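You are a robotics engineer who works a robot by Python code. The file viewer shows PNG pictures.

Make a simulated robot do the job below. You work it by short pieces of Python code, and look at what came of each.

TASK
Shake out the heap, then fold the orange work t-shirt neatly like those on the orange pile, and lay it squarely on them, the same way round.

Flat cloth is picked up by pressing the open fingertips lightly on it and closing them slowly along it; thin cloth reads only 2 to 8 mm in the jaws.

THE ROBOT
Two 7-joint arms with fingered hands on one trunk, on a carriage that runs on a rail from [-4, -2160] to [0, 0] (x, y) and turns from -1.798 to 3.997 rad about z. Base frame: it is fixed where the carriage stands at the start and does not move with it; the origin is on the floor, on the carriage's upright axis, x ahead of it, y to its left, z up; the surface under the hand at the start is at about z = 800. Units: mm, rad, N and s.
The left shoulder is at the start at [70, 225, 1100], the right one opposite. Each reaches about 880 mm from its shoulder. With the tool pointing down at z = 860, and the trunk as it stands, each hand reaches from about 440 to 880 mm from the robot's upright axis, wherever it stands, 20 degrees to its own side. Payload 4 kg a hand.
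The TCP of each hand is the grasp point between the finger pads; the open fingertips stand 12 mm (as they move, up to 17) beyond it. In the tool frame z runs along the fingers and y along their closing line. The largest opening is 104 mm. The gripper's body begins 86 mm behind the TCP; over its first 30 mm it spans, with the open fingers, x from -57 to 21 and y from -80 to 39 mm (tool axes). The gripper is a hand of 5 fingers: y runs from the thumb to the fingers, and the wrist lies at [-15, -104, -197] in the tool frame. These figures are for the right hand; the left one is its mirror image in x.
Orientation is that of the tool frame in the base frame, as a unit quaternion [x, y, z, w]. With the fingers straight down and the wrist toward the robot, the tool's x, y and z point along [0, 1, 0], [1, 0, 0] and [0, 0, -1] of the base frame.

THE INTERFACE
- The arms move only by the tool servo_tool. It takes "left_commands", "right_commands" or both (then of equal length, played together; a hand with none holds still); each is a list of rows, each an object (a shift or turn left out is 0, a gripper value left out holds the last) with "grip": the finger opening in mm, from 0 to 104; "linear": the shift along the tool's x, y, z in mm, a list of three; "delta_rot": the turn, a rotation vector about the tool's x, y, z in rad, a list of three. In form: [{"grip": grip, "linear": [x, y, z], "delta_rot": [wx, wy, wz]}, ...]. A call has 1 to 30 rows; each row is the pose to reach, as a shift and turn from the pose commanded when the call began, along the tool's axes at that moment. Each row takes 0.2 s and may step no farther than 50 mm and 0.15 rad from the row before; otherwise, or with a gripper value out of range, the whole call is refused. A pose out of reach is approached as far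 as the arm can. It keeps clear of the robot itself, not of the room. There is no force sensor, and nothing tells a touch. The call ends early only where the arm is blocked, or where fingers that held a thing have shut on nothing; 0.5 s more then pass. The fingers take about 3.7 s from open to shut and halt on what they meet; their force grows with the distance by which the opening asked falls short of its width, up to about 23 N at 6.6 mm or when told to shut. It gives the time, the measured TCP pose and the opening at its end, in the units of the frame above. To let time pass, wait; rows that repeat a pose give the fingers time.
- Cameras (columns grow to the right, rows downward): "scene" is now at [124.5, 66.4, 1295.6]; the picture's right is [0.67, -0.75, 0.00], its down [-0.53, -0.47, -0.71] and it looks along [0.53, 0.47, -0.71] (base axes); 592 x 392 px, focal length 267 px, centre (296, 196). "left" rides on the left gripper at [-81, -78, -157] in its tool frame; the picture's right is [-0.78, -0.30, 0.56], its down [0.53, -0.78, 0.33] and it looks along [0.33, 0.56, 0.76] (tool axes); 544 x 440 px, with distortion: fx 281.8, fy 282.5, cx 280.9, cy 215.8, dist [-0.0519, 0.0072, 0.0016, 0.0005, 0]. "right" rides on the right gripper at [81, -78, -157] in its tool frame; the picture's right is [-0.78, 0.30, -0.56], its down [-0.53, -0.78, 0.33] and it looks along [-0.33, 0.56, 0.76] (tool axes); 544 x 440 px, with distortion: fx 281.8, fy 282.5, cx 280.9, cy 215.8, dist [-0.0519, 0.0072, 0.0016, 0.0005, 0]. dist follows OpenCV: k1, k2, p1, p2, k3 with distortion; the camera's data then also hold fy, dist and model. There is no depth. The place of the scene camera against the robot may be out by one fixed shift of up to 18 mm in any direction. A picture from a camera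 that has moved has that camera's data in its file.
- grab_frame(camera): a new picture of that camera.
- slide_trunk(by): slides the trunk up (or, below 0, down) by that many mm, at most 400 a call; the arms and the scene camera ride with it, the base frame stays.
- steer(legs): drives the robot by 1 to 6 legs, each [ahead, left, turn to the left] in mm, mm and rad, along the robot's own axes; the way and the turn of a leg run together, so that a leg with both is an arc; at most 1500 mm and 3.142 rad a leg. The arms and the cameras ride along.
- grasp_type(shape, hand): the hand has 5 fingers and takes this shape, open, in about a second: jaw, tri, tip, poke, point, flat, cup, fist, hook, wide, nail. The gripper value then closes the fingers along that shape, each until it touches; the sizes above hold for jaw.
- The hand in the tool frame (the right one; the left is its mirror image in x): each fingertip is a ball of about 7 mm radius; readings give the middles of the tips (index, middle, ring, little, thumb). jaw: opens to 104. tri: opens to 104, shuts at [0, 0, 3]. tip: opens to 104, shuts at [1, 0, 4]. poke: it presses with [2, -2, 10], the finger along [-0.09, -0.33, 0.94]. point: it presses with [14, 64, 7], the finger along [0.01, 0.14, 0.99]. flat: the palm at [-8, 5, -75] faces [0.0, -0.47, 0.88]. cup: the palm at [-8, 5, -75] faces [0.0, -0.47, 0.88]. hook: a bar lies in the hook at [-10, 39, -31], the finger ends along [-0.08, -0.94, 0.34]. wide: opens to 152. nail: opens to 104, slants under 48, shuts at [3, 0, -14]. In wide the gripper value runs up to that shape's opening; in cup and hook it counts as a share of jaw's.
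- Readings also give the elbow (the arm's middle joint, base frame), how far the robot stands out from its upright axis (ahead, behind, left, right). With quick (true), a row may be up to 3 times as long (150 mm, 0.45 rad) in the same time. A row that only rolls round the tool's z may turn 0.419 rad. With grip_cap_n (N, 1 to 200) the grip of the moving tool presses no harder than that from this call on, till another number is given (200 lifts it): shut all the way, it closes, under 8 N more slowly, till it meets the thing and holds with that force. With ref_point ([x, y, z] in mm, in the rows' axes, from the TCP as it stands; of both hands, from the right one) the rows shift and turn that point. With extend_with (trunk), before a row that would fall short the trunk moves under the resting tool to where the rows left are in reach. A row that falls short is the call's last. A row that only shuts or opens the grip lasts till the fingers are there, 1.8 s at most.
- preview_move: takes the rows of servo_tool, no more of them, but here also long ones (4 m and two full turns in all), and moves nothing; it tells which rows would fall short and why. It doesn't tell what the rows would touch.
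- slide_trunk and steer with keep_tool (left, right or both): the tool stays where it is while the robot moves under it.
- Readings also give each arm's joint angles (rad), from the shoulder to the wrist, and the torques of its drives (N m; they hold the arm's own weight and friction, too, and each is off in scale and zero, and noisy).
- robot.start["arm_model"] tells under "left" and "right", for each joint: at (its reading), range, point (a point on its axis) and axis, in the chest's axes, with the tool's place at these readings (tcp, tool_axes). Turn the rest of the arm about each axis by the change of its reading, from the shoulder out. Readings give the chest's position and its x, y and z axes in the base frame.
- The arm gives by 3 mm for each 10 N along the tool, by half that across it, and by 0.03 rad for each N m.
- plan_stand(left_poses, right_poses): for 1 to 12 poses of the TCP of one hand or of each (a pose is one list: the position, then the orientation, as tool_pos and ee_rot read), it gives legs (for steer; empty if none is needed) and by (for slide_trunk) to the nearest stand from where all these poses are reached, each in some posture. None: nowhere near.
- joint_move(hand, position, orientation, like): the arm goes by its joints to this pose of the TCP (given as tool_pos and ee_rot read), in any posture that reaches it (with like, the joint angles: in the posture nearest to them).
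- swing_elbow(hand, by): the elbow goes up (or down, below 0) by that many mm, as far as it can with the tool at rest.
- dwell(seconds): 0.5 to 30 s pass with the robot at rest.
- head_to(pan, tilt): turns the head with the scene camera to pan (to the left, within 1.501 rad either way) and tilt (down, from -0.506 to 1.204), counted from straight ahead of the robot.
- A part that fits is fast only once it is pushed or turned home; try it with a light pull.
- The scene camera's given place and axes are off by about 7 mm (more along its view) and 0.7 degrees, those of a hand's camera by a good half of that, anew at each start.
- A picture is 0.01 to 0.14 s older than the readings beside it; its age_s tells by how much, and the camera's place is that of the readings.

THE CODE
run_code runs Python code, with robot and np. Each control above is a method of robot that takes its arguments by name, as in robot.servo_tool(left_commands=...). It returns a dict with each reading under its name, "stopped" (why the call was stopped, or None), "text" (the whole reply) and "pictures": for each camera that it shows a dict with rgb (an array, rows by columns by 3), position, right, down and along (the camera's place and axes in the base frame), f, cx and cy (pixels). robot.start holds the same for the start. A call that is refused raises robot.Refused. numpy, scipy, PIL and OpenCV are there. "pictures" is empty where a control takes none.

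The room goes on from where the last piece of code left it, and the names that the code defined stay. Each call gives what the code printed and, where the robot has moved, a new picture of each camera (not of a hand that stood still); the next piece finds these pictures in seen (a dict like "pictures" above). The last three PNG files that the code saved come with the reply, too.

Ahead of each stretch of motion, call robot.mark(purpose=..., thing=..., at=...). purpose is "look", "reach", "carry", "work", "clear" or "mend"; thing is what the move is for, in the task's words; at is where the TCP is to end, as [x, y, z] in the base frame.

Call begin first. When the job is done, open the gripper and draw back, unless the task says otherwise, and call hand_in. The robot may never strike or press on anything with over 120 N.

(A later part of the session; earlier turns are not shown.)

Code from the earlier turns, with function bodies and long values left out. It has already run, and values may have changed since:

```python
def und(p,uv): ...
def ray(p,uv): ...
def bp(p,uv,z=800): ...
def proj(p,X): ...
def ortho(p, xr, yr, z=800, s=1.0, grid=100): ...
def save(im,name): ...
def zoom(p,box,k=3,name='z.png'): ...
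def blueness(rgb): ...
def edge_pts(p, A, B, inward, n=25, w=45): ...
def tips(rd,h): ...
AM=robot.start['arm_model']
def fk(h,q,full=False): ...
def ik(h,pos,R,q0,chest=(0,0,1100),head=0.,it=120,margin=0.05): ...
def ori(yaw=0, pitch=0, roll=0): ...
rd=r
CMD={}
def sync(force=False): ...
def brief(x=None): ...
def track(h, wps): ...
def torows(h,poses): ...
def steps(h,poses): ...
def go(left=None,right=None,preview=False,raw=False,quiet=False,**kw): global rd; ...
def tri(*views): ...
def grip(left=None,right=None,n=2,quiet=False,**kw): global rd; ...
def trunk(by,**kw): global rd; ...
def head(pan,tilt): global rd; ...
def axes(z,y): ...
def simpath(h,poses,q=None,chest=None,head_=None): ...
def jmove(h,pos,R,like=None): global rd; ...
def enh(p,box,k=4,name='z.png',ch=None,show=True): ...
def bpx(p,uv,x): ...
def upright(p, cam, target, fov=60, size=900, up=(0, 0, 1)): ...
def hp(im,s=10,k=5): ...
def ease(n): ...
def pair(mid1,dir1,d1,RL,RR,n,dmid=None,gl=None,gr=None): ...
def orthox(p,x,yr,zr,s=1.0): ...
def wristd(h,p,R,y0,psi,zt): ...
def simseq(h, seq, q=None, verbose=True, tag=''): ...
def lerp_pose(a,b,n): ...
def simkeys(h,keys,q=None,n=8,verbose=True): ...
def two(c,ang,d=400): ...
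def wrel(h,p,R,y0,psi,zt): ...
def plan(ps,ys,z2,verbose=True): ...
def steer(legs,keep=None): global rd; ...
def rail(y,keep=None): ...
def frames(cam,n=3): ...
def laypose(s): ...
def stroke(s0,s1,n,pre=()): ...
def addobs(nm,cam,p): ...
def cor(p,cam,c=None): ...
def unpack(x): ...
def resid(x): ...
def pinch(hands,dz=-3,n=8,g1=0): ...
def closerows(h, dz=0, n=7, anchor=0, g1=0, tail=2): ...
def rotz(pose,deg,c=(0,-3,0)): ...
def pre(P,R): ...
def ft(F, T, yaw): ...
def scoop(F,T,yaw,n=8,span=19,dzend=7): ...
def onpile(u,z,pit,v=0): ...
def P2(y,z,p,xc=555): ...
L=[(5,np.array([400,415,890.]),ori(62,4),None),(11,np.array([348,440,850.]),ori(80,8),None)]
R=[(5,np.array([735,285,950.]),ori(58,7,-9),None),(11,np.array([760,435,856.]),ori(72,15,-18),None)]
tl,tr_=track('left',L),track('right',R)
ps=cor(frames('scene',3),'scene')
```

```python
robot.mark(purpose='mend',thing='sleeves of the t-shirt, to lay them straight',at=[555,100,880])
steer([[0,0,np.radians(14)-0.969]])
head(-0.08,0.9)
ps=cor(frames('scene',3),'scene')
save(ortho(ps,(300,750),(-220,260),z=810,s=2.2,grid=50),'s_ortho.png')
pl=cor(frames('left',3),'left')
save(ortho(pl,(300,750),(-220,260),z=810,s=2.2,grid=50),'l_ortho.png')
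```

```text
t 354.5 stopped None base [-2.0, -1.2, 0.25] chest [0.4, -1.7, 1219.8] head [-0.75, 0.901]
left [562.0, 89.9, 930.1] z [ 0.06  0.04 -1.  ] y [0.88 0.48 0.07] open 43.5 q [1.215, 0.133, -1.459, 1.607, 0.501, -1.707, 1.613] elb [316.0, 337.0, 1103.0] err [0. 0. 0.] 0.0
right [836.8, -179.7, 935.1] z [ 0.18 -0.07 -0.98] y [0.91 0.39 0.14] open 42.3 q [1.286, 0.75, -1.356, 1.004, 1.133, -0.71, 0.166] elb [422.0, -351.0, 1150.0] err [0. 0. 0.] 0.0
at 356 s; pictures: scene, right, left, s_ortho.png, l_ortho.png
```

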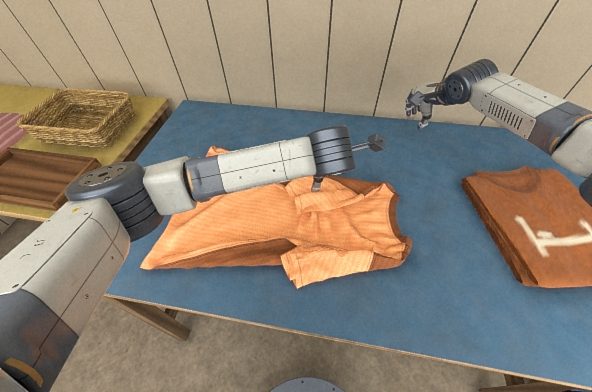

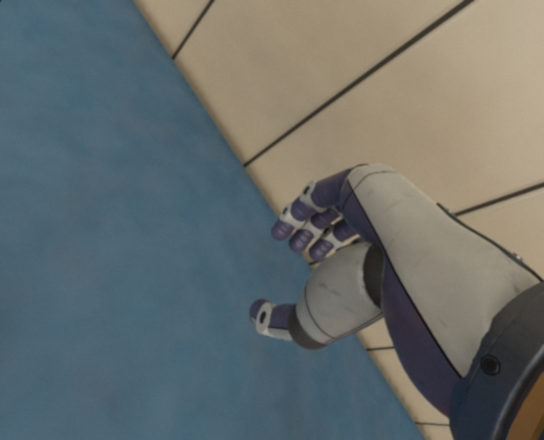

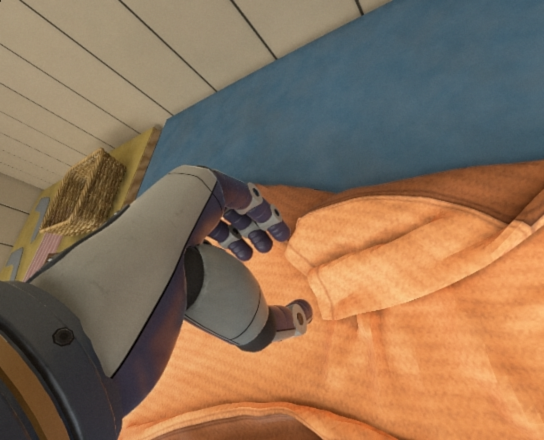

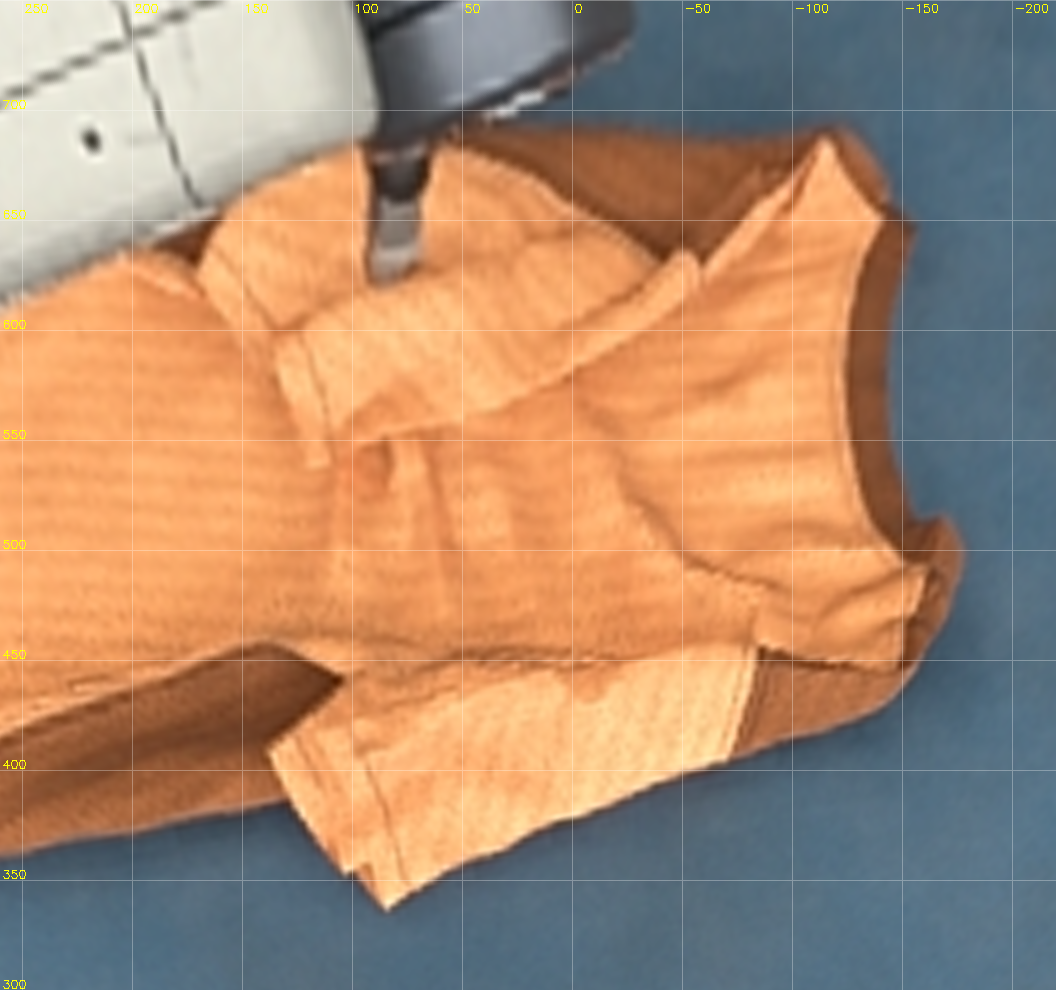

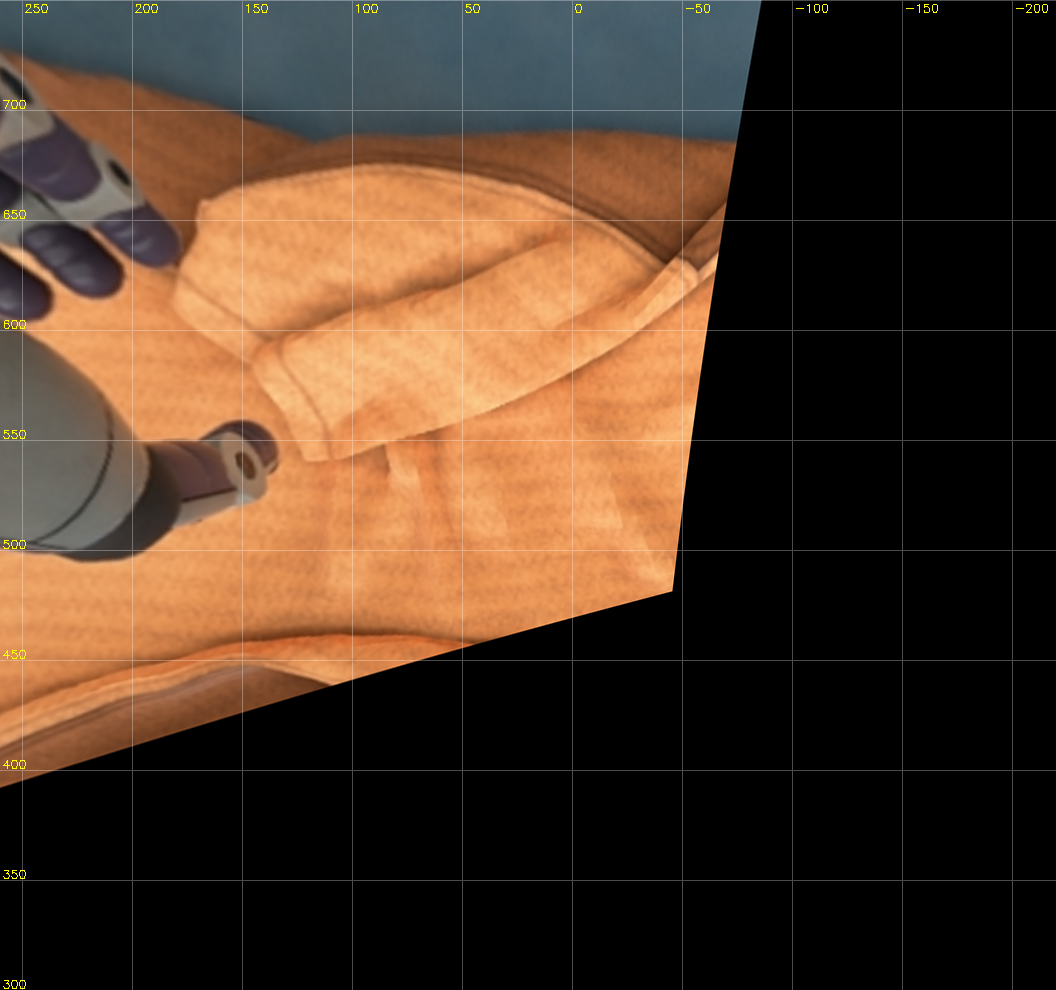

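```python
def tryb(b,verbose=False):
    kl=[(np.array([540,90+b[0],930.]),CMD['left'][1],(b[0],14.3,1220)),(np.array([450,-85,820.]),ori(0),b),(np.array([380,-10,950.]),ori(20),b),(np.array([360,125,1130.]),ori(30),b),(np.array([360,-20,950.]),ori(25),b),(np.array([360,-130,828.]),ori(20),b)]
    kr=[(np.array([836,-180+b[0],935.]),CMD['right'][1],(b[0],14.3,1220)),(np.array([635,-50,822.]),ori(50),b),(np.array([730,-10,950.]),ori(10),b),(np.array([750,125,1130.]),ori(-5),b),(np.array([750,-20,950.]),ori(-10),b),(np.array([750,-130,828.]),ori(-10),b)]
    out=[]
    for h,k in(('left',kl),('right',kr)):
        q=None;W=0;M=np.full(7,9.)
        for i in range(len(k)-1):
            q,w,mm=simseq(h,lerp_pose(k[i],k[i+1],5),q,verbose,str(i+1)); W=max(W,w); M=np.minimum(M,mm)
        out.append((round(W,1),round(M.min(),2),int(M.argmin())+1))
    return out
for y0 in (-100,-170,-240):
  for hd in (5,14.3,24):
    print(y0,hd,tryb((y0,hd,1220)))
```

```text
-100 5 [(np.float64(19.8), np.float64(0.03), 4), (np.float64(68.1), np.float64(0.03), 2)]
-100 14.3 [(np.float64(0.6), np.float64(0.03), 6), (np.float64(31.1), np.float64(0.15), 2)]
-100 24 [(np.float64(0.7), np.float64(0.03), 6), (np.float64(0.5), np.float64(0.44), 2)]
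-170 5 [(np.float64(41.2), np.float64(0.03), 4), (np.float64(130.5), np.float64(0.03), 2)]
-170 14.3 [(np.float64(0.4), np.float64(0.03), 6), (np.float64(131.1), np.float64(0.03), 2)]
-170 24 [(np.float64(0.3), np.float64(0.03), 6), (np.float64(107.6), np.float64(0.03), 4)]
-240 5 [(np.float64(47.7), np.float64(0.03), 4), (np.float64(200.6), np.float64(0.03), 2)]
-240 14.3 [(np.float64(4.5), np.float64(0.03), 4), (np.float64(228.2), np.float64(0.03), 2)]
-240 24 [(np.float64(0.0), np.float64(0.15), 4), (np.float64(81.2), np.float64(0.03), 4)]
at 356 s; pictures: none, as the robot has not moved
```

```python
def tryb(b,yl=(10,25,35,30,25),pl_=(0,0,0,0,0),rl=(0,0,0,0,0),verbose=False,ytop=120):
    P=[[450,-85,820.],[385,-10,950.],[365,ytop,1120.],[365,-20,950.],[365,-130,828.]]
    kl=[(np.array([540,90+b[0],930.]),CMD['left'][1],(b[0],14.3,1220))]+[(np.array(P[i]),ori(yl[i],pl_[i],rl[i]),b) for i in range(5)]
    kr=[(np.array([836,-180+b[0],935.]),CMD['right'][1],(b[0],14.3,1220)),(np.array([635,-50,822.]),ori(50),b),(np.array([730,-10,950.]),ori(15,5),b),(np.array([755,ytop,1120.]),ori(0,10),b),(np.array([755,-20,950.]),ori(-5,10),b),(np.array([755,-130,828.]),ori(-5,10),b)]
    out=[]
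    for h,k in(('left',kl),('right',kr)):
        q=None;W=0;M=np.full(7,9.)
        for i in range(len(k)-1):
            q,w,mm=simseq(h,lerp_pose(k[i],k[i+1],5),q,verbose,str(i+1)); W=max(W,w); M=np.minimum(M,mm)
        out.append((float(round(W,1)),float(round(M.min(),2)),int(M.argmin())+1))
    return out
print(tryb((-110,24,1220),verbose=True))
print(tryb((-110,24,1280),verbose=True))
print(tryb((-110,24,1250),yl=(0,10,20,10,0),verbose=True))
print(np.array(AM['left']['range']))
```

```text
1 left worst 0.0 margins [1.8  0.38 0.86 0.82 2.39 0.3  1.37] q [ 1.04 -0.02 -1.71  1.67  0.38 -1.48  1.55] elb [ 250.  217. 1046.]
2 left worst 0.1 margins [1.82 0.42 0.89 0.4  2.3  0.03 1.26] q [ 1.15  0.13 -1.5   2.11  0.56 -1.98  1.74] elb [ 247.  271. 1082.]
3 left worst 0.6 margins [1.3  0.59 1.07 0.25 1.66 0.03 1.14] q [ 1.66  0.48 -1.3   2.26  1.2  -1.98  1.81] elb [ 197.  378. 1254.]
4 left worst 0.0 margins [1.35 0.46 0.86 0.24 1.74 0.04 0.9 ] q [ 1.4   0.06 -1.7   2.13  0.81 -1.9   2.11] elb [ 279.  261. 1161.]
5 left worst 0.0 margins [1.6  0.15 0.62 0.44 2.1  0.13 0.86] q [ 1.19 -0.25 -1.95  1.76  0.61 -1.74  2.14] elb [ 287.  152. 1093.]
1 right worst 0.1 margins [1.73 1.24 1.12 0.93 1.78 1.28 2.52] q [ 1.07  0.84 -1.45  1.59  0.94 -0.72  0.48] elb [ 447. -419. 1105.]
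2 right worst 0.0 margins [1.72 1.03 1.15 0.93 2.   0.83 1.96] q [ 1.25  0.63 -1.31  1.44  0.69 -1.18  1.05] elb [ 480. -346. 1134.]
3 right worst 0.1 margins [1.39 0.54 1.27 0.87 2.19 0.56 1.87] q [ 1.57  0.14 -1.28  0.91  0.64 -1.45  1.12] elb [ 477. -175. 1226.]
4 right worst 0.1 margins [1.46 0.64 1.21 1.02 2.24 0.55 1.62] q [ 1.26  0.54 -1.35  1.35  0.5  -1.36  1.38] elb [ 483. -314. 1133.]
5 right worst 0.0 margins [1.75 0.99 1.16 1.11 2.38 0.69 1.52] q [ 1.05  0.75 -1.41  1.39  0.38 -1.09  1.48] elb [ 453. -394. 1092.]
[(0.6, 0.03, 6), (0.1, 0.54, 2)]
1 left worst 0.1 margins [1.81 0.36 0.79 0.83 2.41 0.32 1.36] q [ 0.96 -0.04 -1.78  1.54  0.3  -1.36  1.57] elb [ 237.  207. 1082.]
2 left worst 0.0 margins [1.91 0.41 0.82 0.46 2.43 0.14 1.26] q [ 1.06  0.15 -1.6   2.05  0.43 -1.87  1.74] elb [ 229.  273. 1113.]
3 left worst 0.7 margins [1.48 0.61 1.04 0.21 1.86 0.03 1.17] q [ 1.49  0.49 -1.36  2.31  1.   -1.97  1.82] elb [ 197.  379. 1260.]
4 left worst 0.0 margins [1.53 0.48 0.8  0.22 1.95 0.04 0.96] q [ 1.22  0.08 -1.76  2.07  0.6  -1.88  2.05] elb [ 261.  261. 1161.]
5 left worst 0.0 margins [1.78 0.18 0.59 0.51 2.31 0.16 0.93] q [ 1.01 -0.22 -1.98  1.64  0.42 -1.69  2.07] elb [ 259.  152. 1098.]
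1 right worst 0.1 margins [1.75 1.18 1.1  1.05 1.79 1.31 2.53] q [ 0.98  0.77 -1.47  1.46  0.88 -0.61  0.47] elb [ 442. -404. 1138.]
2 right worst 0.1 margins [1.84 1.   1.15 1.04 2.08 0.91 1.94] q [ 1.13  0.6  -1.28  1.38  0.59 -1.1   1.06] elb [ 470. -340. 1159.]
3 right worst 0.1 margins [1.52 0.55 1.29 0.91 2.29 0.6  1.84] q [ 1.45  0.15 -1.24  0.94  0.54 -1.41  1.16] elb [ 476. -178. 1245.]
4 right worst 0.1 margins [1.58 0.64 1.25 1.02 2.35 0.6  1.61] q [ 1.14  0.5  -1.31  1.28  0.39 -1.29  1.4 ] elb [ 472. -307. 1156.]
5 right worst 0.0 margins [1.87 0.95 1.21 1.21 2.49 0.77 1.49] q [ 0.93  0.68 -1.35  1.25  0.27 -1.    1.51] elb [ 441. -376. 1118.]
[(0.7, 0.03, 6), (0.1, 0.55, 2)]
1 left worst 0.1 margins [1.8  0.42 0.81 0.81 2.4  0.33 1.39] q [ 1.02  0.02 -1.76  1.64  0.36 -1.3   1.43] elb [ 242.  229. 1070.]
2 left worst 0.0 margins [1.81 0.47 0.84 0.37 2.34 0.29 1.45] q [ 1.16  0.23 -1.58  2.14  0.52 -1.72  1.56] elb [ 230.  302. 1115.]
3 left worst 0.0 margins [1.57 0.69 1.06 0.18 1.85 0.08 1.45] q [ 1.4   0.53 -1.15  2.33  1.01 -1.93  1.47] elb [ 182.  389. 1207.]
4 left worst 0.0 margins [1.62 0.61 0.96 0.17 1.96 0.1  1.39] q [ 1.15  0.2  -1.61  2.19  0.51 -1.77  1.61] elb [ 233.  294. 1112.]
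5 left worst 0.0 margins [1.85 0.35 0.71 0.38 2.41 0.28 1.39] q [ 0.98 -0.05 -1.85  1.82  0.29 -1.52  1.6 ] elb [ 241.  204. 1056.]
1 right worst 0.1 margins [1.74 1.21 1.11 0.99 1.78 1.3  2.52] q [ 1.02  0.81 -1.46  1.53  0.9  -0.67  0.48] elb [ 445. -412. 1121.]
2 right worst 0.0 margins [1.78 1.02 1.15 0.98 2.04 0.87 1.95] q [ 1.19  0.62 -1.3   1.41  0.64 -1.14  1.05] elb [ 475. -343. 1147.]
3 right worst 0.1 margins [1.46 0.55 1.28 0.9  2.24 0.58 1.85] q [ 1.51  0.15 -1.26  0.93  0.59 -1.43  1.15] elb [ 477. -177. 1236.]
4 right worst 0.1 margins [1.52 0.64 1.23 1.02 2.3  0.57 1.61] q [ 1.2   0.53 -1.33  1.32  0.45 -1.33  1.39] elb [ 478. -311. 1144.]
5 right worst 0.0 margins [1.81 0.97 1.18 1.16 2.44 0.73 1.51] q [ 0.99  0.72 -1.38  1.32  0.32 -1.05  1.5 ] elb [ 447. -386. 1105.]
[(0.1, 0.08, 6), (0.1, 0.55, 2)]
[[-1.1519  2.9671]
 [-0.4014  2.5656]
 [-2.5656  2.5656]
 [ 0.0349  2.5133]
 [-2.8623  2.8623]
 [-2.0071  2.0071]
 [-3.002   3.002 ]]
at 356 s; pictures: none, as the robot has not moved
```

```python
print(tryb((-110,24,1220),yl=(0,10,15,10,5),pl_=(0,10,20,15,10)))
robot.mark(purpose='mend',thing='shoulders of the t-shirt, to lay the upper half flat again',at=[636,-48,822])
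x0,y0,ps_=rd['robot x, y, heading']; d=-110-y0
steer([[d*np.sin(ps_),d*np.cos(ps_),0],[0,0,np.radians(24)-ps_]])
L=[(8,np.array([425,-70,900.]),ori(0),44)]
R=[(8,np.array([645,-45,885.]),ori(48),40)]
go(left=L,right=R)
pl=cor(frames('left',3),'left'); pr=cor(frames('right',3),'right')
save(ortho(pl,(360,580),(-200,20),z=812,s=4,grid=20),'l_ortho.png')
save(ortho(pr,(520,740),(-160,60),z=815,s=4,grid=20),'r_ortho.png')
```

```text
[(18.3, 0.03, 4), (0.1, 0.54, 2)]
t 358.4 stopped None base [-2.8, -111.6, 0.415] chest [-0.1, -110.4, 1219.8] head [-0.082, 0.901]
left [538.4, 73.5, 929.9] z [ 0.06  0.05 -1.  ] y [0.78 0.62 0.07] open 43.5 q [1.215, 0.134, -1.459, 1.607, 0.501, -1.705, 1.614] elb [255.0, 276.0, 1103.0] err [0. 0. 0.] 0.0
right [854.4, -146.6, 935.0] z [ 0.19 -0.04 -0.98] y [0.83 0.54 0.14] open 42.3 q [1.288, 0.75, -1.358, 1.004, 1.131, -0.712, 0.166] elb [473.0, -385.0, 1151.0] err [0. 0. 0.] 0.0
t 360.5 stopped None base [-2.8, -111.6, 0.415] chest [-0.4, -109.8, 1219.6] head [-0.082, 0.901]
left [424.1, -69.2, 900.3] z [-0.  0. -1.] y [ 1. -0. -0.] open 43.7 q [1.154, 0.089, -1.606, 1.93, 0.522, -1.541, 1.4] elb [253.0, 259.0, 1081.0] err [-0.9  0.8  0.3] 0.004
right [644.8, -44.1, 885.0] z [ 0. -0. -1.] y [ 0.67  0.74 -0.  ] open 41.4 q [1.168, 0.848, -1.414, 1.644, 1.0, -0.857, 0.497] elb [455.0, -420.0, 1129.0] err [-0.2  0.9  0. ] 0.004
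at 361 s; pictures: scene, right, left, l_ortho.png, r_ortho.png
```

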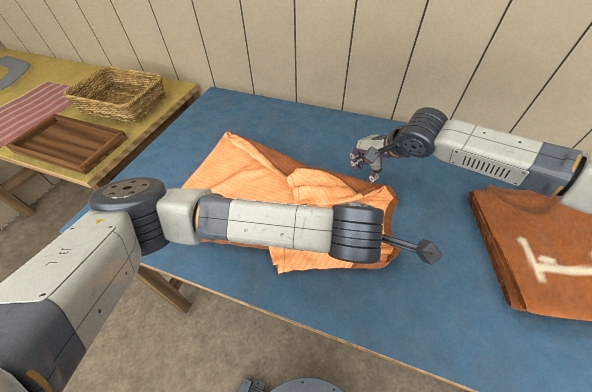

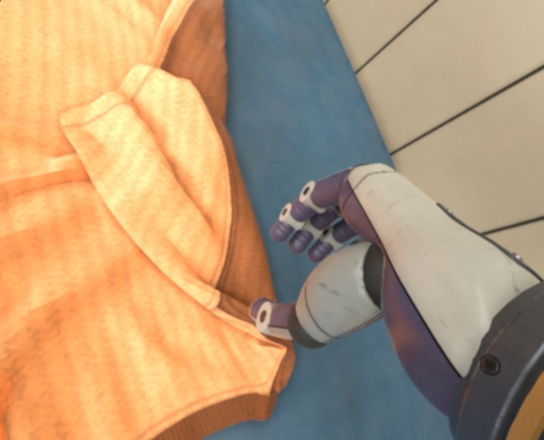

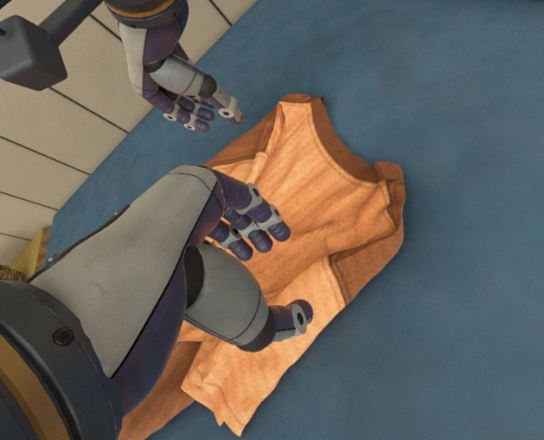

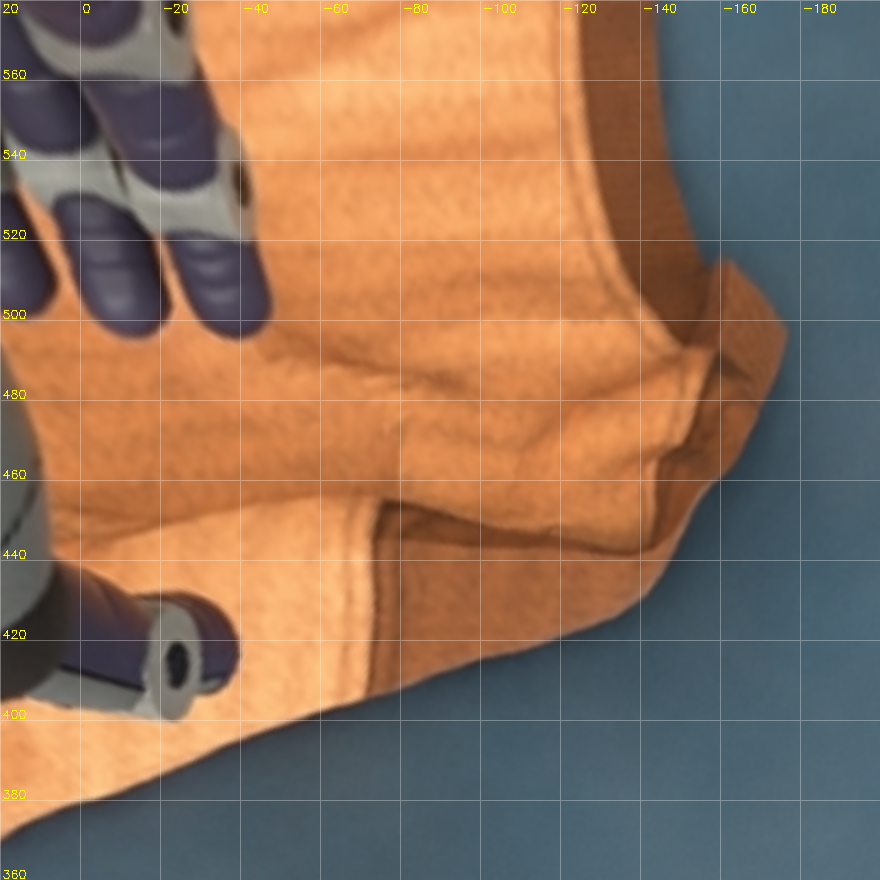

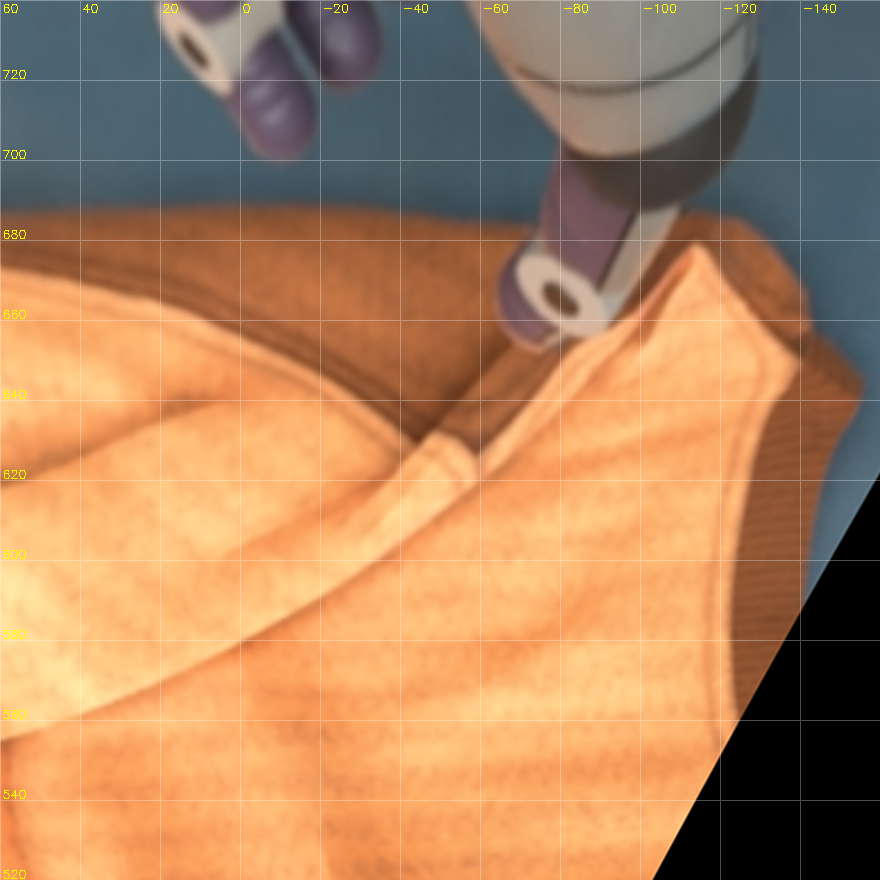

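```python
go(right=[(3,np.array([628,-47,822.]),None,38)],quiet=True)
go(right=closerows('right',dz=-1,n=6,anchor=-0.7),raw=True)
print(rd['right_fingertips'])
go(left=[(2,np.array([430,-73,885.]),None,40),(6,np.array([444,-79,824.]),None,36)],right=[(2,np.array([628,-55,850.]),ori(42),None),(6,np.array([690,-55,880.]),ori(22),None)])
print(rd['right_fingertips'])
```

```text
t 364.2 stopped None base [-2.8, -111.6, 0.415] chest [-0.4, -109.9, 1219.6] head [-0.082, 0.901]
left [424.4, -69.0, 900.4] z [-0. -0. -1.] y [ 1. -0. -0.] open 43.7 q [1.154, 0.089, -1.606, 1.93, 0.522, -1.539, 1.401] elb [253.0, 259.0, 1081.0] err [-0.6  1.   0.4] 0.004
right [619.7, -55.2, 821.1] z [ 0. -0. -1.] y [ 0.67  0.74 -0.  ] open 1.6 q [1.031, 0.855, -1.428, 1.656, 0.848, -0.764, 0.579] elb [441.0, -428.0, 1100.0] err [-0.3  0.6  0.1] 0.004
[[5.9, 7.2, 3.8], [-11.2, 5.0, 3.5], [-27.3, 2.1, 0.2], [-42.5, 5.3, -11.9], [-0.4, -2.7, 0.9]]
t 366.1 stopped None base [-2.8, -111.6, 0.415] chest [-0.4, -109.9, 1219.2] head [-0.082, 0.901]
left [443.7, -79.0, 824.5] z [-0.  0. -1.] y [ 1.  0. -0.] open 36.3 q [1.058, 0.051, -1.7, 1.738, 0.407, -1.377, 1.401] elb [244.0, 241.0, 1050.0] err [-0.3  0.   0.5] 0.003
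right [689.6, -54.7, 880.2] z [ 0.  0. -1.] y [0.93 0.37 0.  ] open 0.0 q [1.124, 0.764, -1.339, 1.553, 0.735, -1.056, 0.96] elb [459.0, -395.0, 1112.0] err [-0.4  0.3  0.2] 0.004
[[8.9, 5.6, 3.1], [-11.2, 5.0, 3.5], [-28.3, 0.6, 0.3], [-42.9, 2.7, -11.7], [-0.2, -0.8, -0.1]]
at 366 s; pictures: scene, right, left
```

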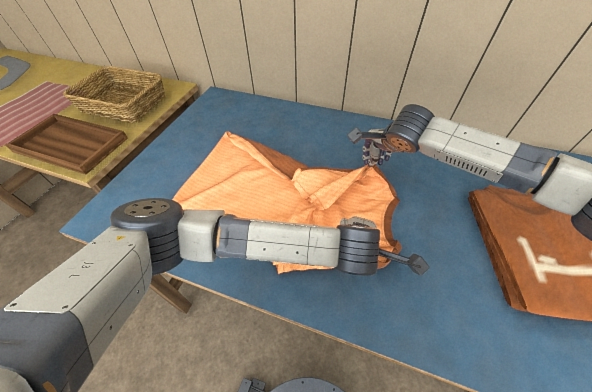

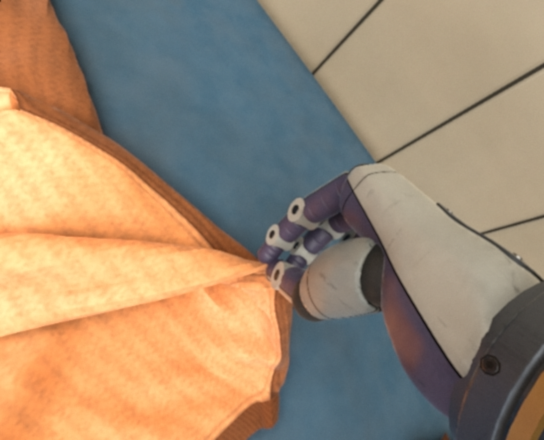

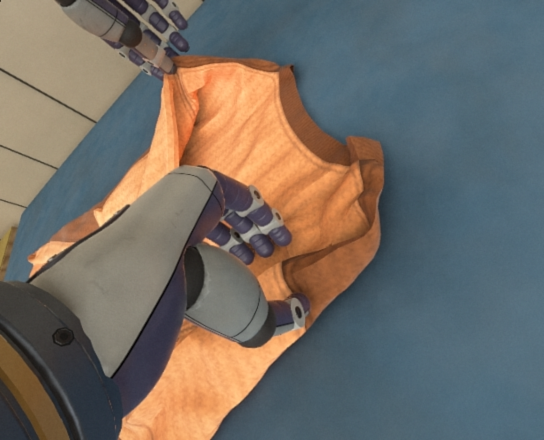

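```python
go(left=closerows('left',dz=-2,n=6,anchor=0.3),raw=True)
print(rd['left_fingertips'])
robot.mark(purpose='mend',thing='upper half of the t-shirt, lifted and spread by the shoulders',at=[365,125,1110])
go(left=[(2,np.array([440,-76,850.]),ori(3),None),(5,np.array([400,-55,900.]),ori(8),None)],right=[(5,np.array([720,-48,905.]),ori(12,3),None)])
print(rd['left_fingertips'],rd['right_fingertips'])
```

```text
t 368.8 stopped None base [-2.8, -111.6, 0.415] chest [-0.4, -109.9, 1219.2] head [-0.082, 0.901]
left [448.0, -78.7, 822.5] z [-0. -0. -1.] y [ 1. -0. -0.] open 7.1 q [1.056, 0.047, -1.698, 1.721, 0.407, -1.365, 1.393] elb [244.0, 240.0, 1049.0] err [-0.8  0.3  0.5] 0.004
right [689.6, -54.7, 880.1] z [ 0.  0. -1.] y [0.93 0.37 0.  ] open 0.0 q [1.124, 0.764, -1.339, 1.553, 0.735, -1.054, 0.958] elb [459.0, -395.0, 1112.0] err [-0.4  0.3  0.1] 0.004
[[-5.7, 14.5, 3.8], [10.8, 9.2, 3.4], [26.5, 7.4, 0.4], [42.8, 9.1, -12.1], [-2.0, 2.8, -1.5]]
t 370.5 stopped None base [-2.8, -111.6, 0.415] chest [-0.2, -110.0, 1219.1] head [-0.082, 0.901]
left [399.9, -53.7, 900.2] z [ 0.  0. -1.] y [0.99 0.14 0.  ] open 6.2 q [1.114, 0.108, -1.606, 2.016, 0.469, -1.689, 1.529] elb [245.0, 262.0, 1068.0] err [-0.1  1.3  0.2] 0.003
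right [719.8, -47.4, 905.0] z [ 0.05  0.01 -1.  ] y [0.98 0.21 0.05] open 0.0 q [1.161, 0.698, -1.311, 1.484, 0.651, -1.159, 1.098] elb [467.0, -372.0, 1115.0] err [-0.2  0.6  0. ] 0.004
[[-6.8, 12.4, 4.3], [10.4, 7.9, 3.0], [26.7, 6.1, 0.4], [42.4, 7.7, -12.0], [-2.3, 0.8, -1.2]] [[8.9, 5.6, 3.1], [-11.2, 5.0, 3.5], [-28.3, 0.6, 0.3], [-42.9, 2.7, -11.7], [-0.2, -0.8, -0.1]]
at 371 s; pictures: scene, right, left
```

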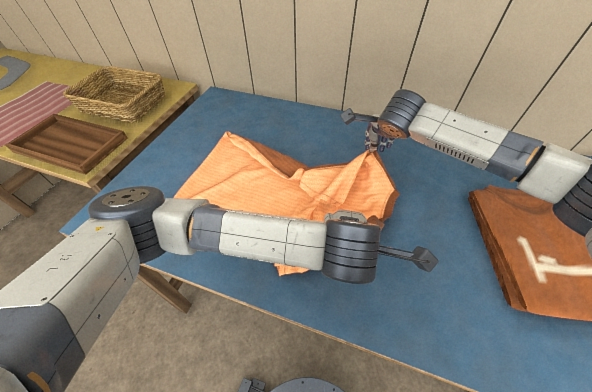

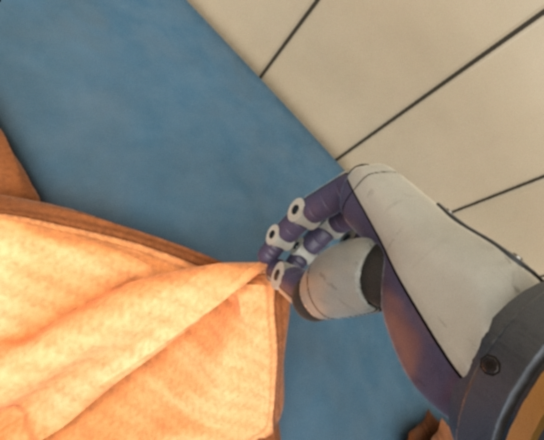

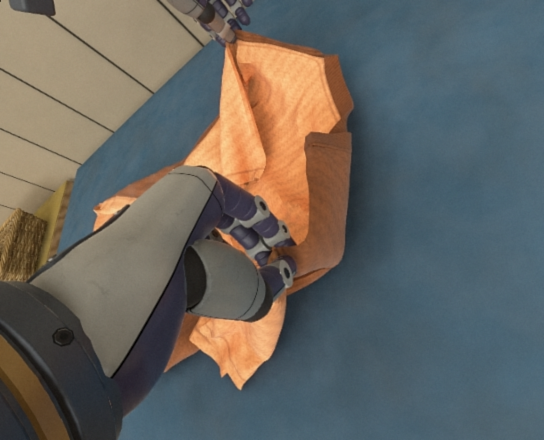

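```python
L=[(4,np.array([388,20,1000.]),ori(16,4),None),(10,np.array([385,135,1120.]),ori(24,8),None)]
R=[(4,np.array([740,20,1000.]),ori(-6,6),None),(10,np.array([752,130,1120.]),ori(-28,12),None)]
x=go(left=L,right=R,preview=True)
b=(-110,23.8,1220)
simseq('left',[(p,r,b) for p,r,g in track('left',L)]); simseq('right',[(p,r,b) for p,r,g in track('right',R)])
```

```text
left max step [37.361  0.047]
right max step [35.246  0.095]
right hand would fall short: row 10 (row 10: the arm is stretched; short by 5.0 mm and 0.017 rad; no clear posture reaches the last pose from here; it does with the tool turned by [0.454, -0.244, 0.105] rad about the base axes; with extend_with the robot looks for a place from which the rows are in reach)
left fingertips at the last pose, as now bent (base frame): [[400.0, 135.0, 1118.0], [388.0, 149.0, 1118.0], [379.0, 163.0, 1121.0], [373.0, 178.0, 1133.0], [386.0, 135.0, 1121.0]]
right fingertips at the last pose, as now bent (base frame): [[761.0, 135.0, 1119.0], [751.0, 118.0, 1118.0], [739.0, 105.0, 1120.0], [732.0, 92.0, 1133.0], [751.0, 131.0, 1120.0]]
 left worst 0.5 margins [1.52 0.53 0.99 0.18 1.96 0.03 1.43] q [ 1.45  0.53 -1.14  2.33  0.91 -1.98  1.49] elb [ 187.  388. 1191.]
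 right worst 4.5 margins [1.3  0.08 1.26 0.09 2.23 0.37 1.6 ] q [ 1.67 -0.32 -1.29  0.12  0.5  -1.48  1.33] elb [ 392.  -46. 1256.]
at 371 s; pictures: scene
```

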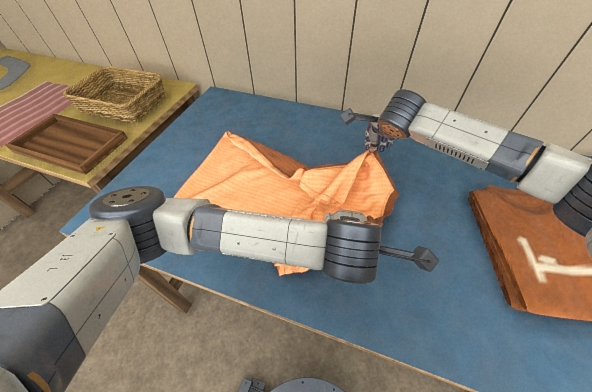

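```python
L=[(4,np.array([386,15,1000.]),ori(15,4),None),(10,np.array([380,120,1115.]),ori(20,8),None)]
R=[(4,np.array([738,15,1000.]),ori(-4,8),None),(10,np.array([748,110,1115.]),ori(-22,18,5),None)]
x=go(left=L,right=R,preview=True)
if 'every row is in reach' in x['text']:
    go(left=L,right=R)
    print(rd['left_fingertips'],rd['right_fingertips'])
```

```text
left max step [36.579  0.042]
right max step [34.345  0.087]
every row is in reach
left fingertips at the last pose, as now bent (base frame): [[394.0, 119.0, 1113.0], [384.0, 134.0, 1113.0], [376.0, 149.0, 1116.0], [371.0, 164.0, 1128.0], [381.0, 120.0, 1116.0]]
right fingertips at the last pose, as now bent (base frame): [[757.0, 117.0, 1115.0], [749.0, 98.0, 1113.0], [739.0, 84.0, 1113.0], [731.0, 70.0, 1124.0], [747.0, 111.0, 1115.0]]
t 373.9 stopped None base [-2.8, -111.6, 0.415] chest [-0.6, -109.9, 1219.9] head [-0.082, 0.901]
left [379.7, 120.9, 1115.5] z [ 0.13  0.05 -0.99] y [0.93 0.34 0.14] open 5.5 q [1.646, 0.578, -1.347, 2.354, 1.009, -1.782, 1.585] elb [174.0, 398.0, 1247.0] err [-0.3  0.9  0.5] 0.002
right [747.6, 110.6, 1115.5] z [ 0.32 -0.03 -0.95] y [ 0.88 -0.36  0.31] open 0.0 q [1.539, 0.061, -1.312, 0.908, 0.415, -1.648, 1.51] elb [466.9, -152.0, 1214.0] err [-0.4  0.6  0.5] 0.005
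[[-6.8, 12.4, 4.3], [10.6, 8.5, 3.7], [26.7, 6.1, 0.4], [42.4, 7.7, -12.0], [-2.3, 2.1, -0.7]] [[8.9, 5.6, 3.1], [-11.2, 5.0, 3.5], [-28.3, 0.6, 0.3], [-42.9, 2.7, -11.7], [-0.2, -0.8, -0.1]]
at 374 s; pictures: scene, right, left
```

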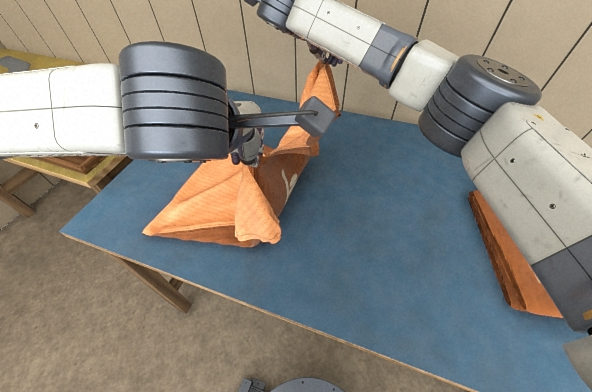

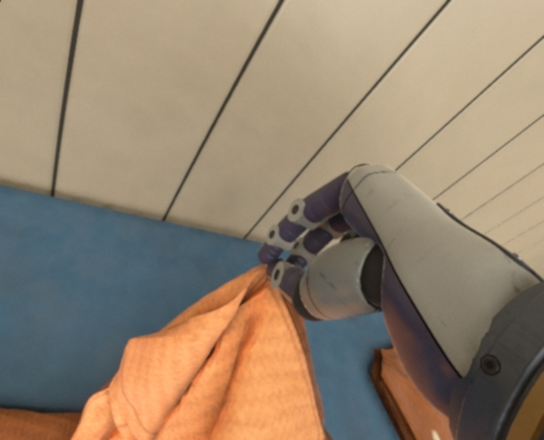

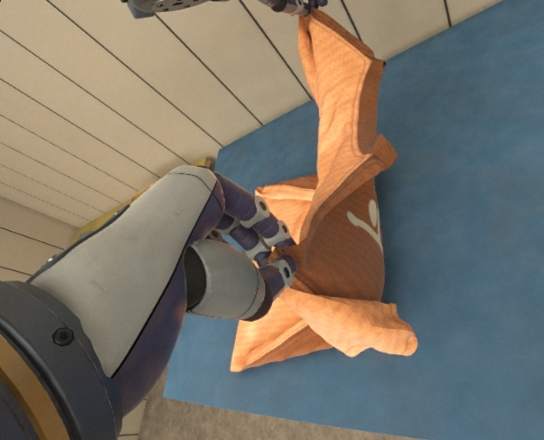

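```python
ps=cor(frames('scene',3),'scene'); pl=cor(frames('left',3),'left'); pr=cor(frames('right',3),'right')
zoom(ps,(130,40,380,270),4,'s_zoom.png')
zoom(pl,(210,0,450,400),2.5,'l_zoom.png')
print(tri((ps,(280,240)),(pl,(415,348))))
```

```text
(array([347.1,  75.5, 956.2]), [2.7, 2.7])
at 376 s; pictures: s_zoom.png, l_zoom.png
```

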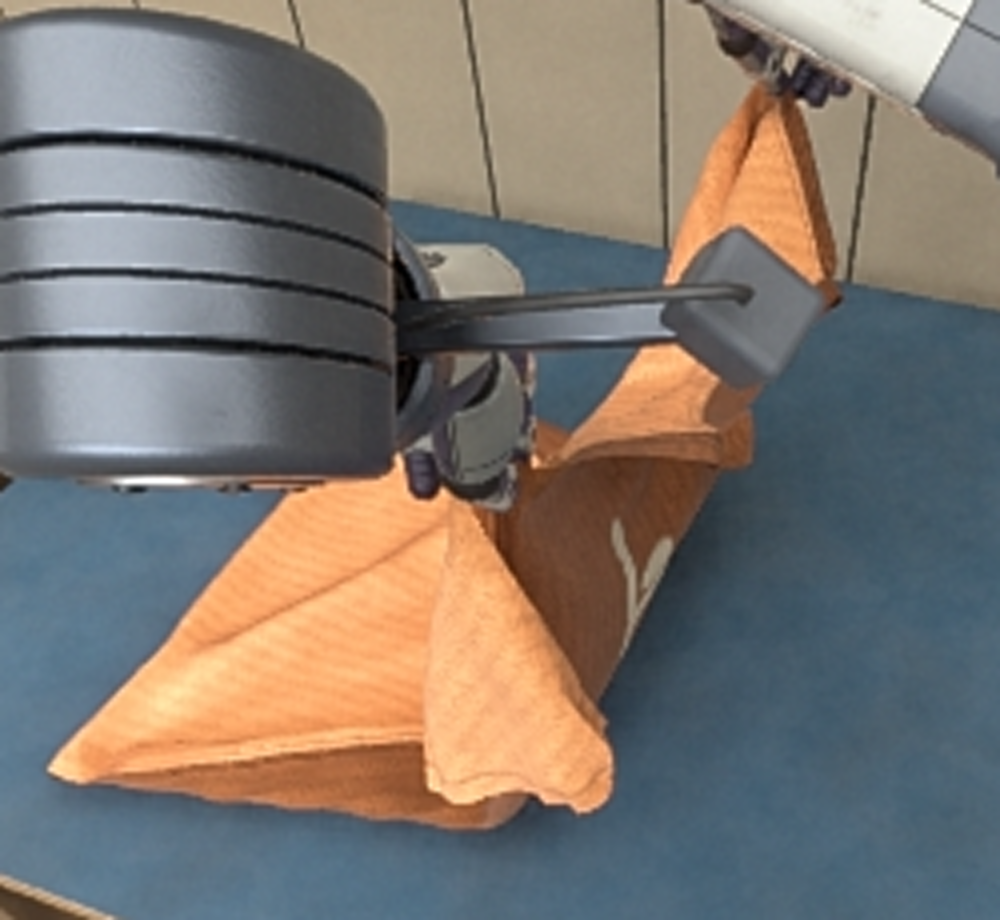

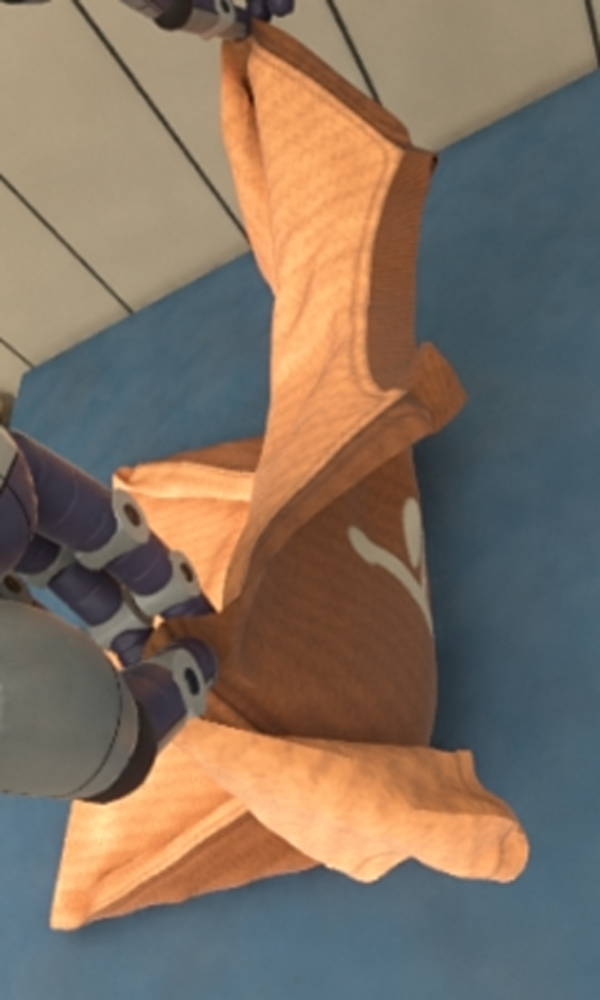

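```python
L=[(3,np.array([368,55,1090.]),ori(18,8),None),(7,np.array([364,-30,1000.]),ori(18,8),None),(11,np.array([363,-95,900.]),ori(18,8),None),(15,np.array([362,-140,836.]),ori(18,8),None)]
R=[(3,np.array([750,52,1090.]),ori(-22,16,4),None),(7,np.array([750,-30,1000.]),ori(-22,14,2),None),(11,np.array([750,-95,900.]),ori(-22,12),None),(15,np.array([750,-140,836.]),ori(-22,10),None)]
x=go(left=L,right=R,preview=True)
if 'every row is in reach' in x['text']:
    go(left=L,right=R)
    print(rd['left_fingertips'],rd['right_fingertips'])
    ps=cor(frames('scene',3),'scene')
    save(ortho(ps,(230,950),(-300,600),z=805,s=1.2,grid=50),'s_ortho.png')
```

```text
left max step [32.444  0.015]
right max step [32.035  0.015]
every row is in reach
left fingertips at the last pose, as now bent (base frame): [[376.0, -141.0, 834.0], [366.0, -126.0, 834.0], [358.0, -111.0, 837.0], [354.0, -96.0, 849.0], [363.0, -140.0, 838.0]]
right fingertips at the last pose, as now bent (base frame): [[759.0, -134.0, 835.0], [750.0, -152.0, 834.0], [740.0, -166.0, 837.0], [734.0, -180.0, 849.0], [748.0, -139.0, 836.0]]
t 379.6 stopped None base [-2.8, -111.6, 0.415] chest [-0.5, -109.9, 1220.6] head [-0.082, 0.901]
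left [361.4, -140.0, 836.1] z [ 0.13  0.04 -0.99] y [0.94 0.31 0.14] open 5.3 q [0.836, -0.164, -1.782, 1.81, 0.075, -1.888, 1.738] elb [226.0, 154.0, 995.0] err [-0.6  0.   0.1] 0.001
right [749.3, -140.2, 836.3] z [ 0.16 -0.07 -0.98] y [ 0.91 -0.37  0.18] open 0.0 q [1.065, 0.677, -1.391, 1.354, 0.374, -1.356, 1.676] elb [458.0, -370.0, 1089.0] err [-0.7 -0.2  0.3] 0.003
[[-6.8, 12.4, 4.3], [10.6, 8.5, 3.7], [26.7, 6.1, 0.4], [42.4, 7.7, -12.0], [-2.3, 2.1, -0.7]] [[8.9, 5.6, 3.1], [-11.2, 5.0, 3.5], [-28.3, 0.6, 0.3], [-42.9, 2.7, -11.7], [0.3, 0.2, 0.0]]
at 380 s; pictures: scene, right, left, s_ortho.png
```

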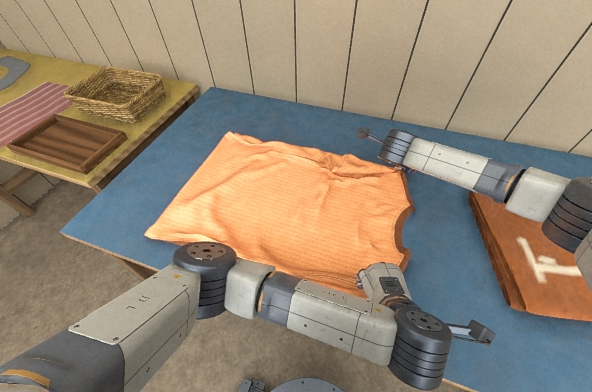

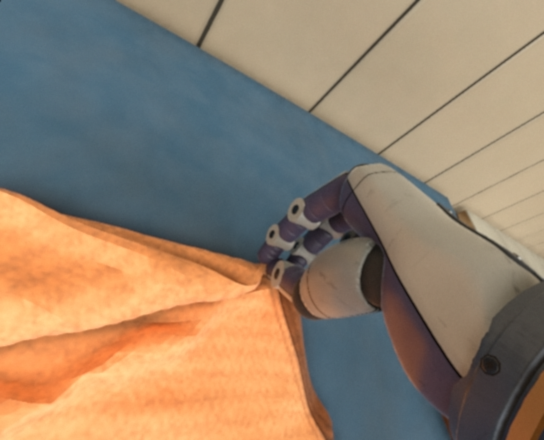

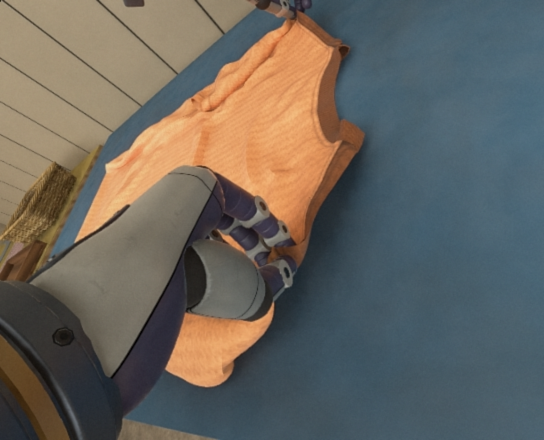

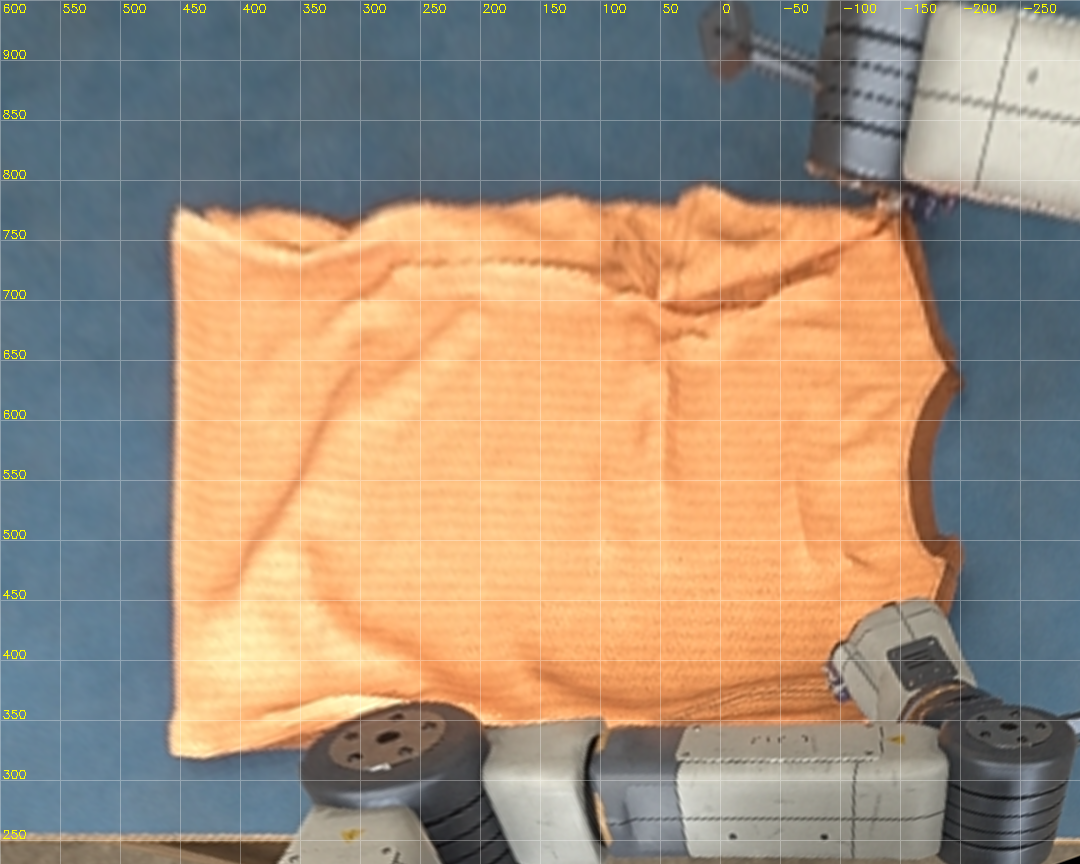

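```python
go(left=[(4,np.array([360,-175,826.]),ori(16,6),None)],right=[(4,np.array([751,-175,826.]),ori(-22,8),None)],quiet=True)
robot.mark(purpose='clear',thing='shoulders of the t-shirt',at=[380,-100,960])
grip(left=32,right=32,n=1,quiet=True)
go(left=[(2,np.array([360,-180,860.]),None,40),(8,np.array([450,0,990.]),ori(5,2),44)],right=[(2,np.array([752,-180,860.]),None,40),(8,np.array([740,-150,985.]),ori(0,2),44)])
ps=cor(frames('scene',3),'scene')
save(ortho(ps,(230,950),(-300,600),z=805,s=1.2,grid=50),'s_ortho.png')
```

```text
t 385.9 stopped None base [-2.8, -111.6, 0.415] chest [-0.4, -109.9, 1219.6] head [-0.082, 0.901]
left [449.3, 1.5, 989.5] z [ 0.03 -0.   -1.  ] y [1.   0.09 0.03] open 44.2 q [1.157, 0.209, -1.309, 2.023, 0.595, -1.7, 1.23] elb [236.0, 297.0, 1089.0] err [-0.7  1.5 -0.5] 0.005
right [739.5, -149.8, 985.0] z [ 0.04 -0.   -1.  ] y [1.   0.   0.04] open 42.1 q [1.278, 0.904, -1.272, 1.588, 0.785, -1.319, 1.122] elb [456.0, -434.0, 1160.0] err [-0.5  0.2  0. ] 0.004
at 386 s; pictures: scene, right, left, s_ortho.png
```

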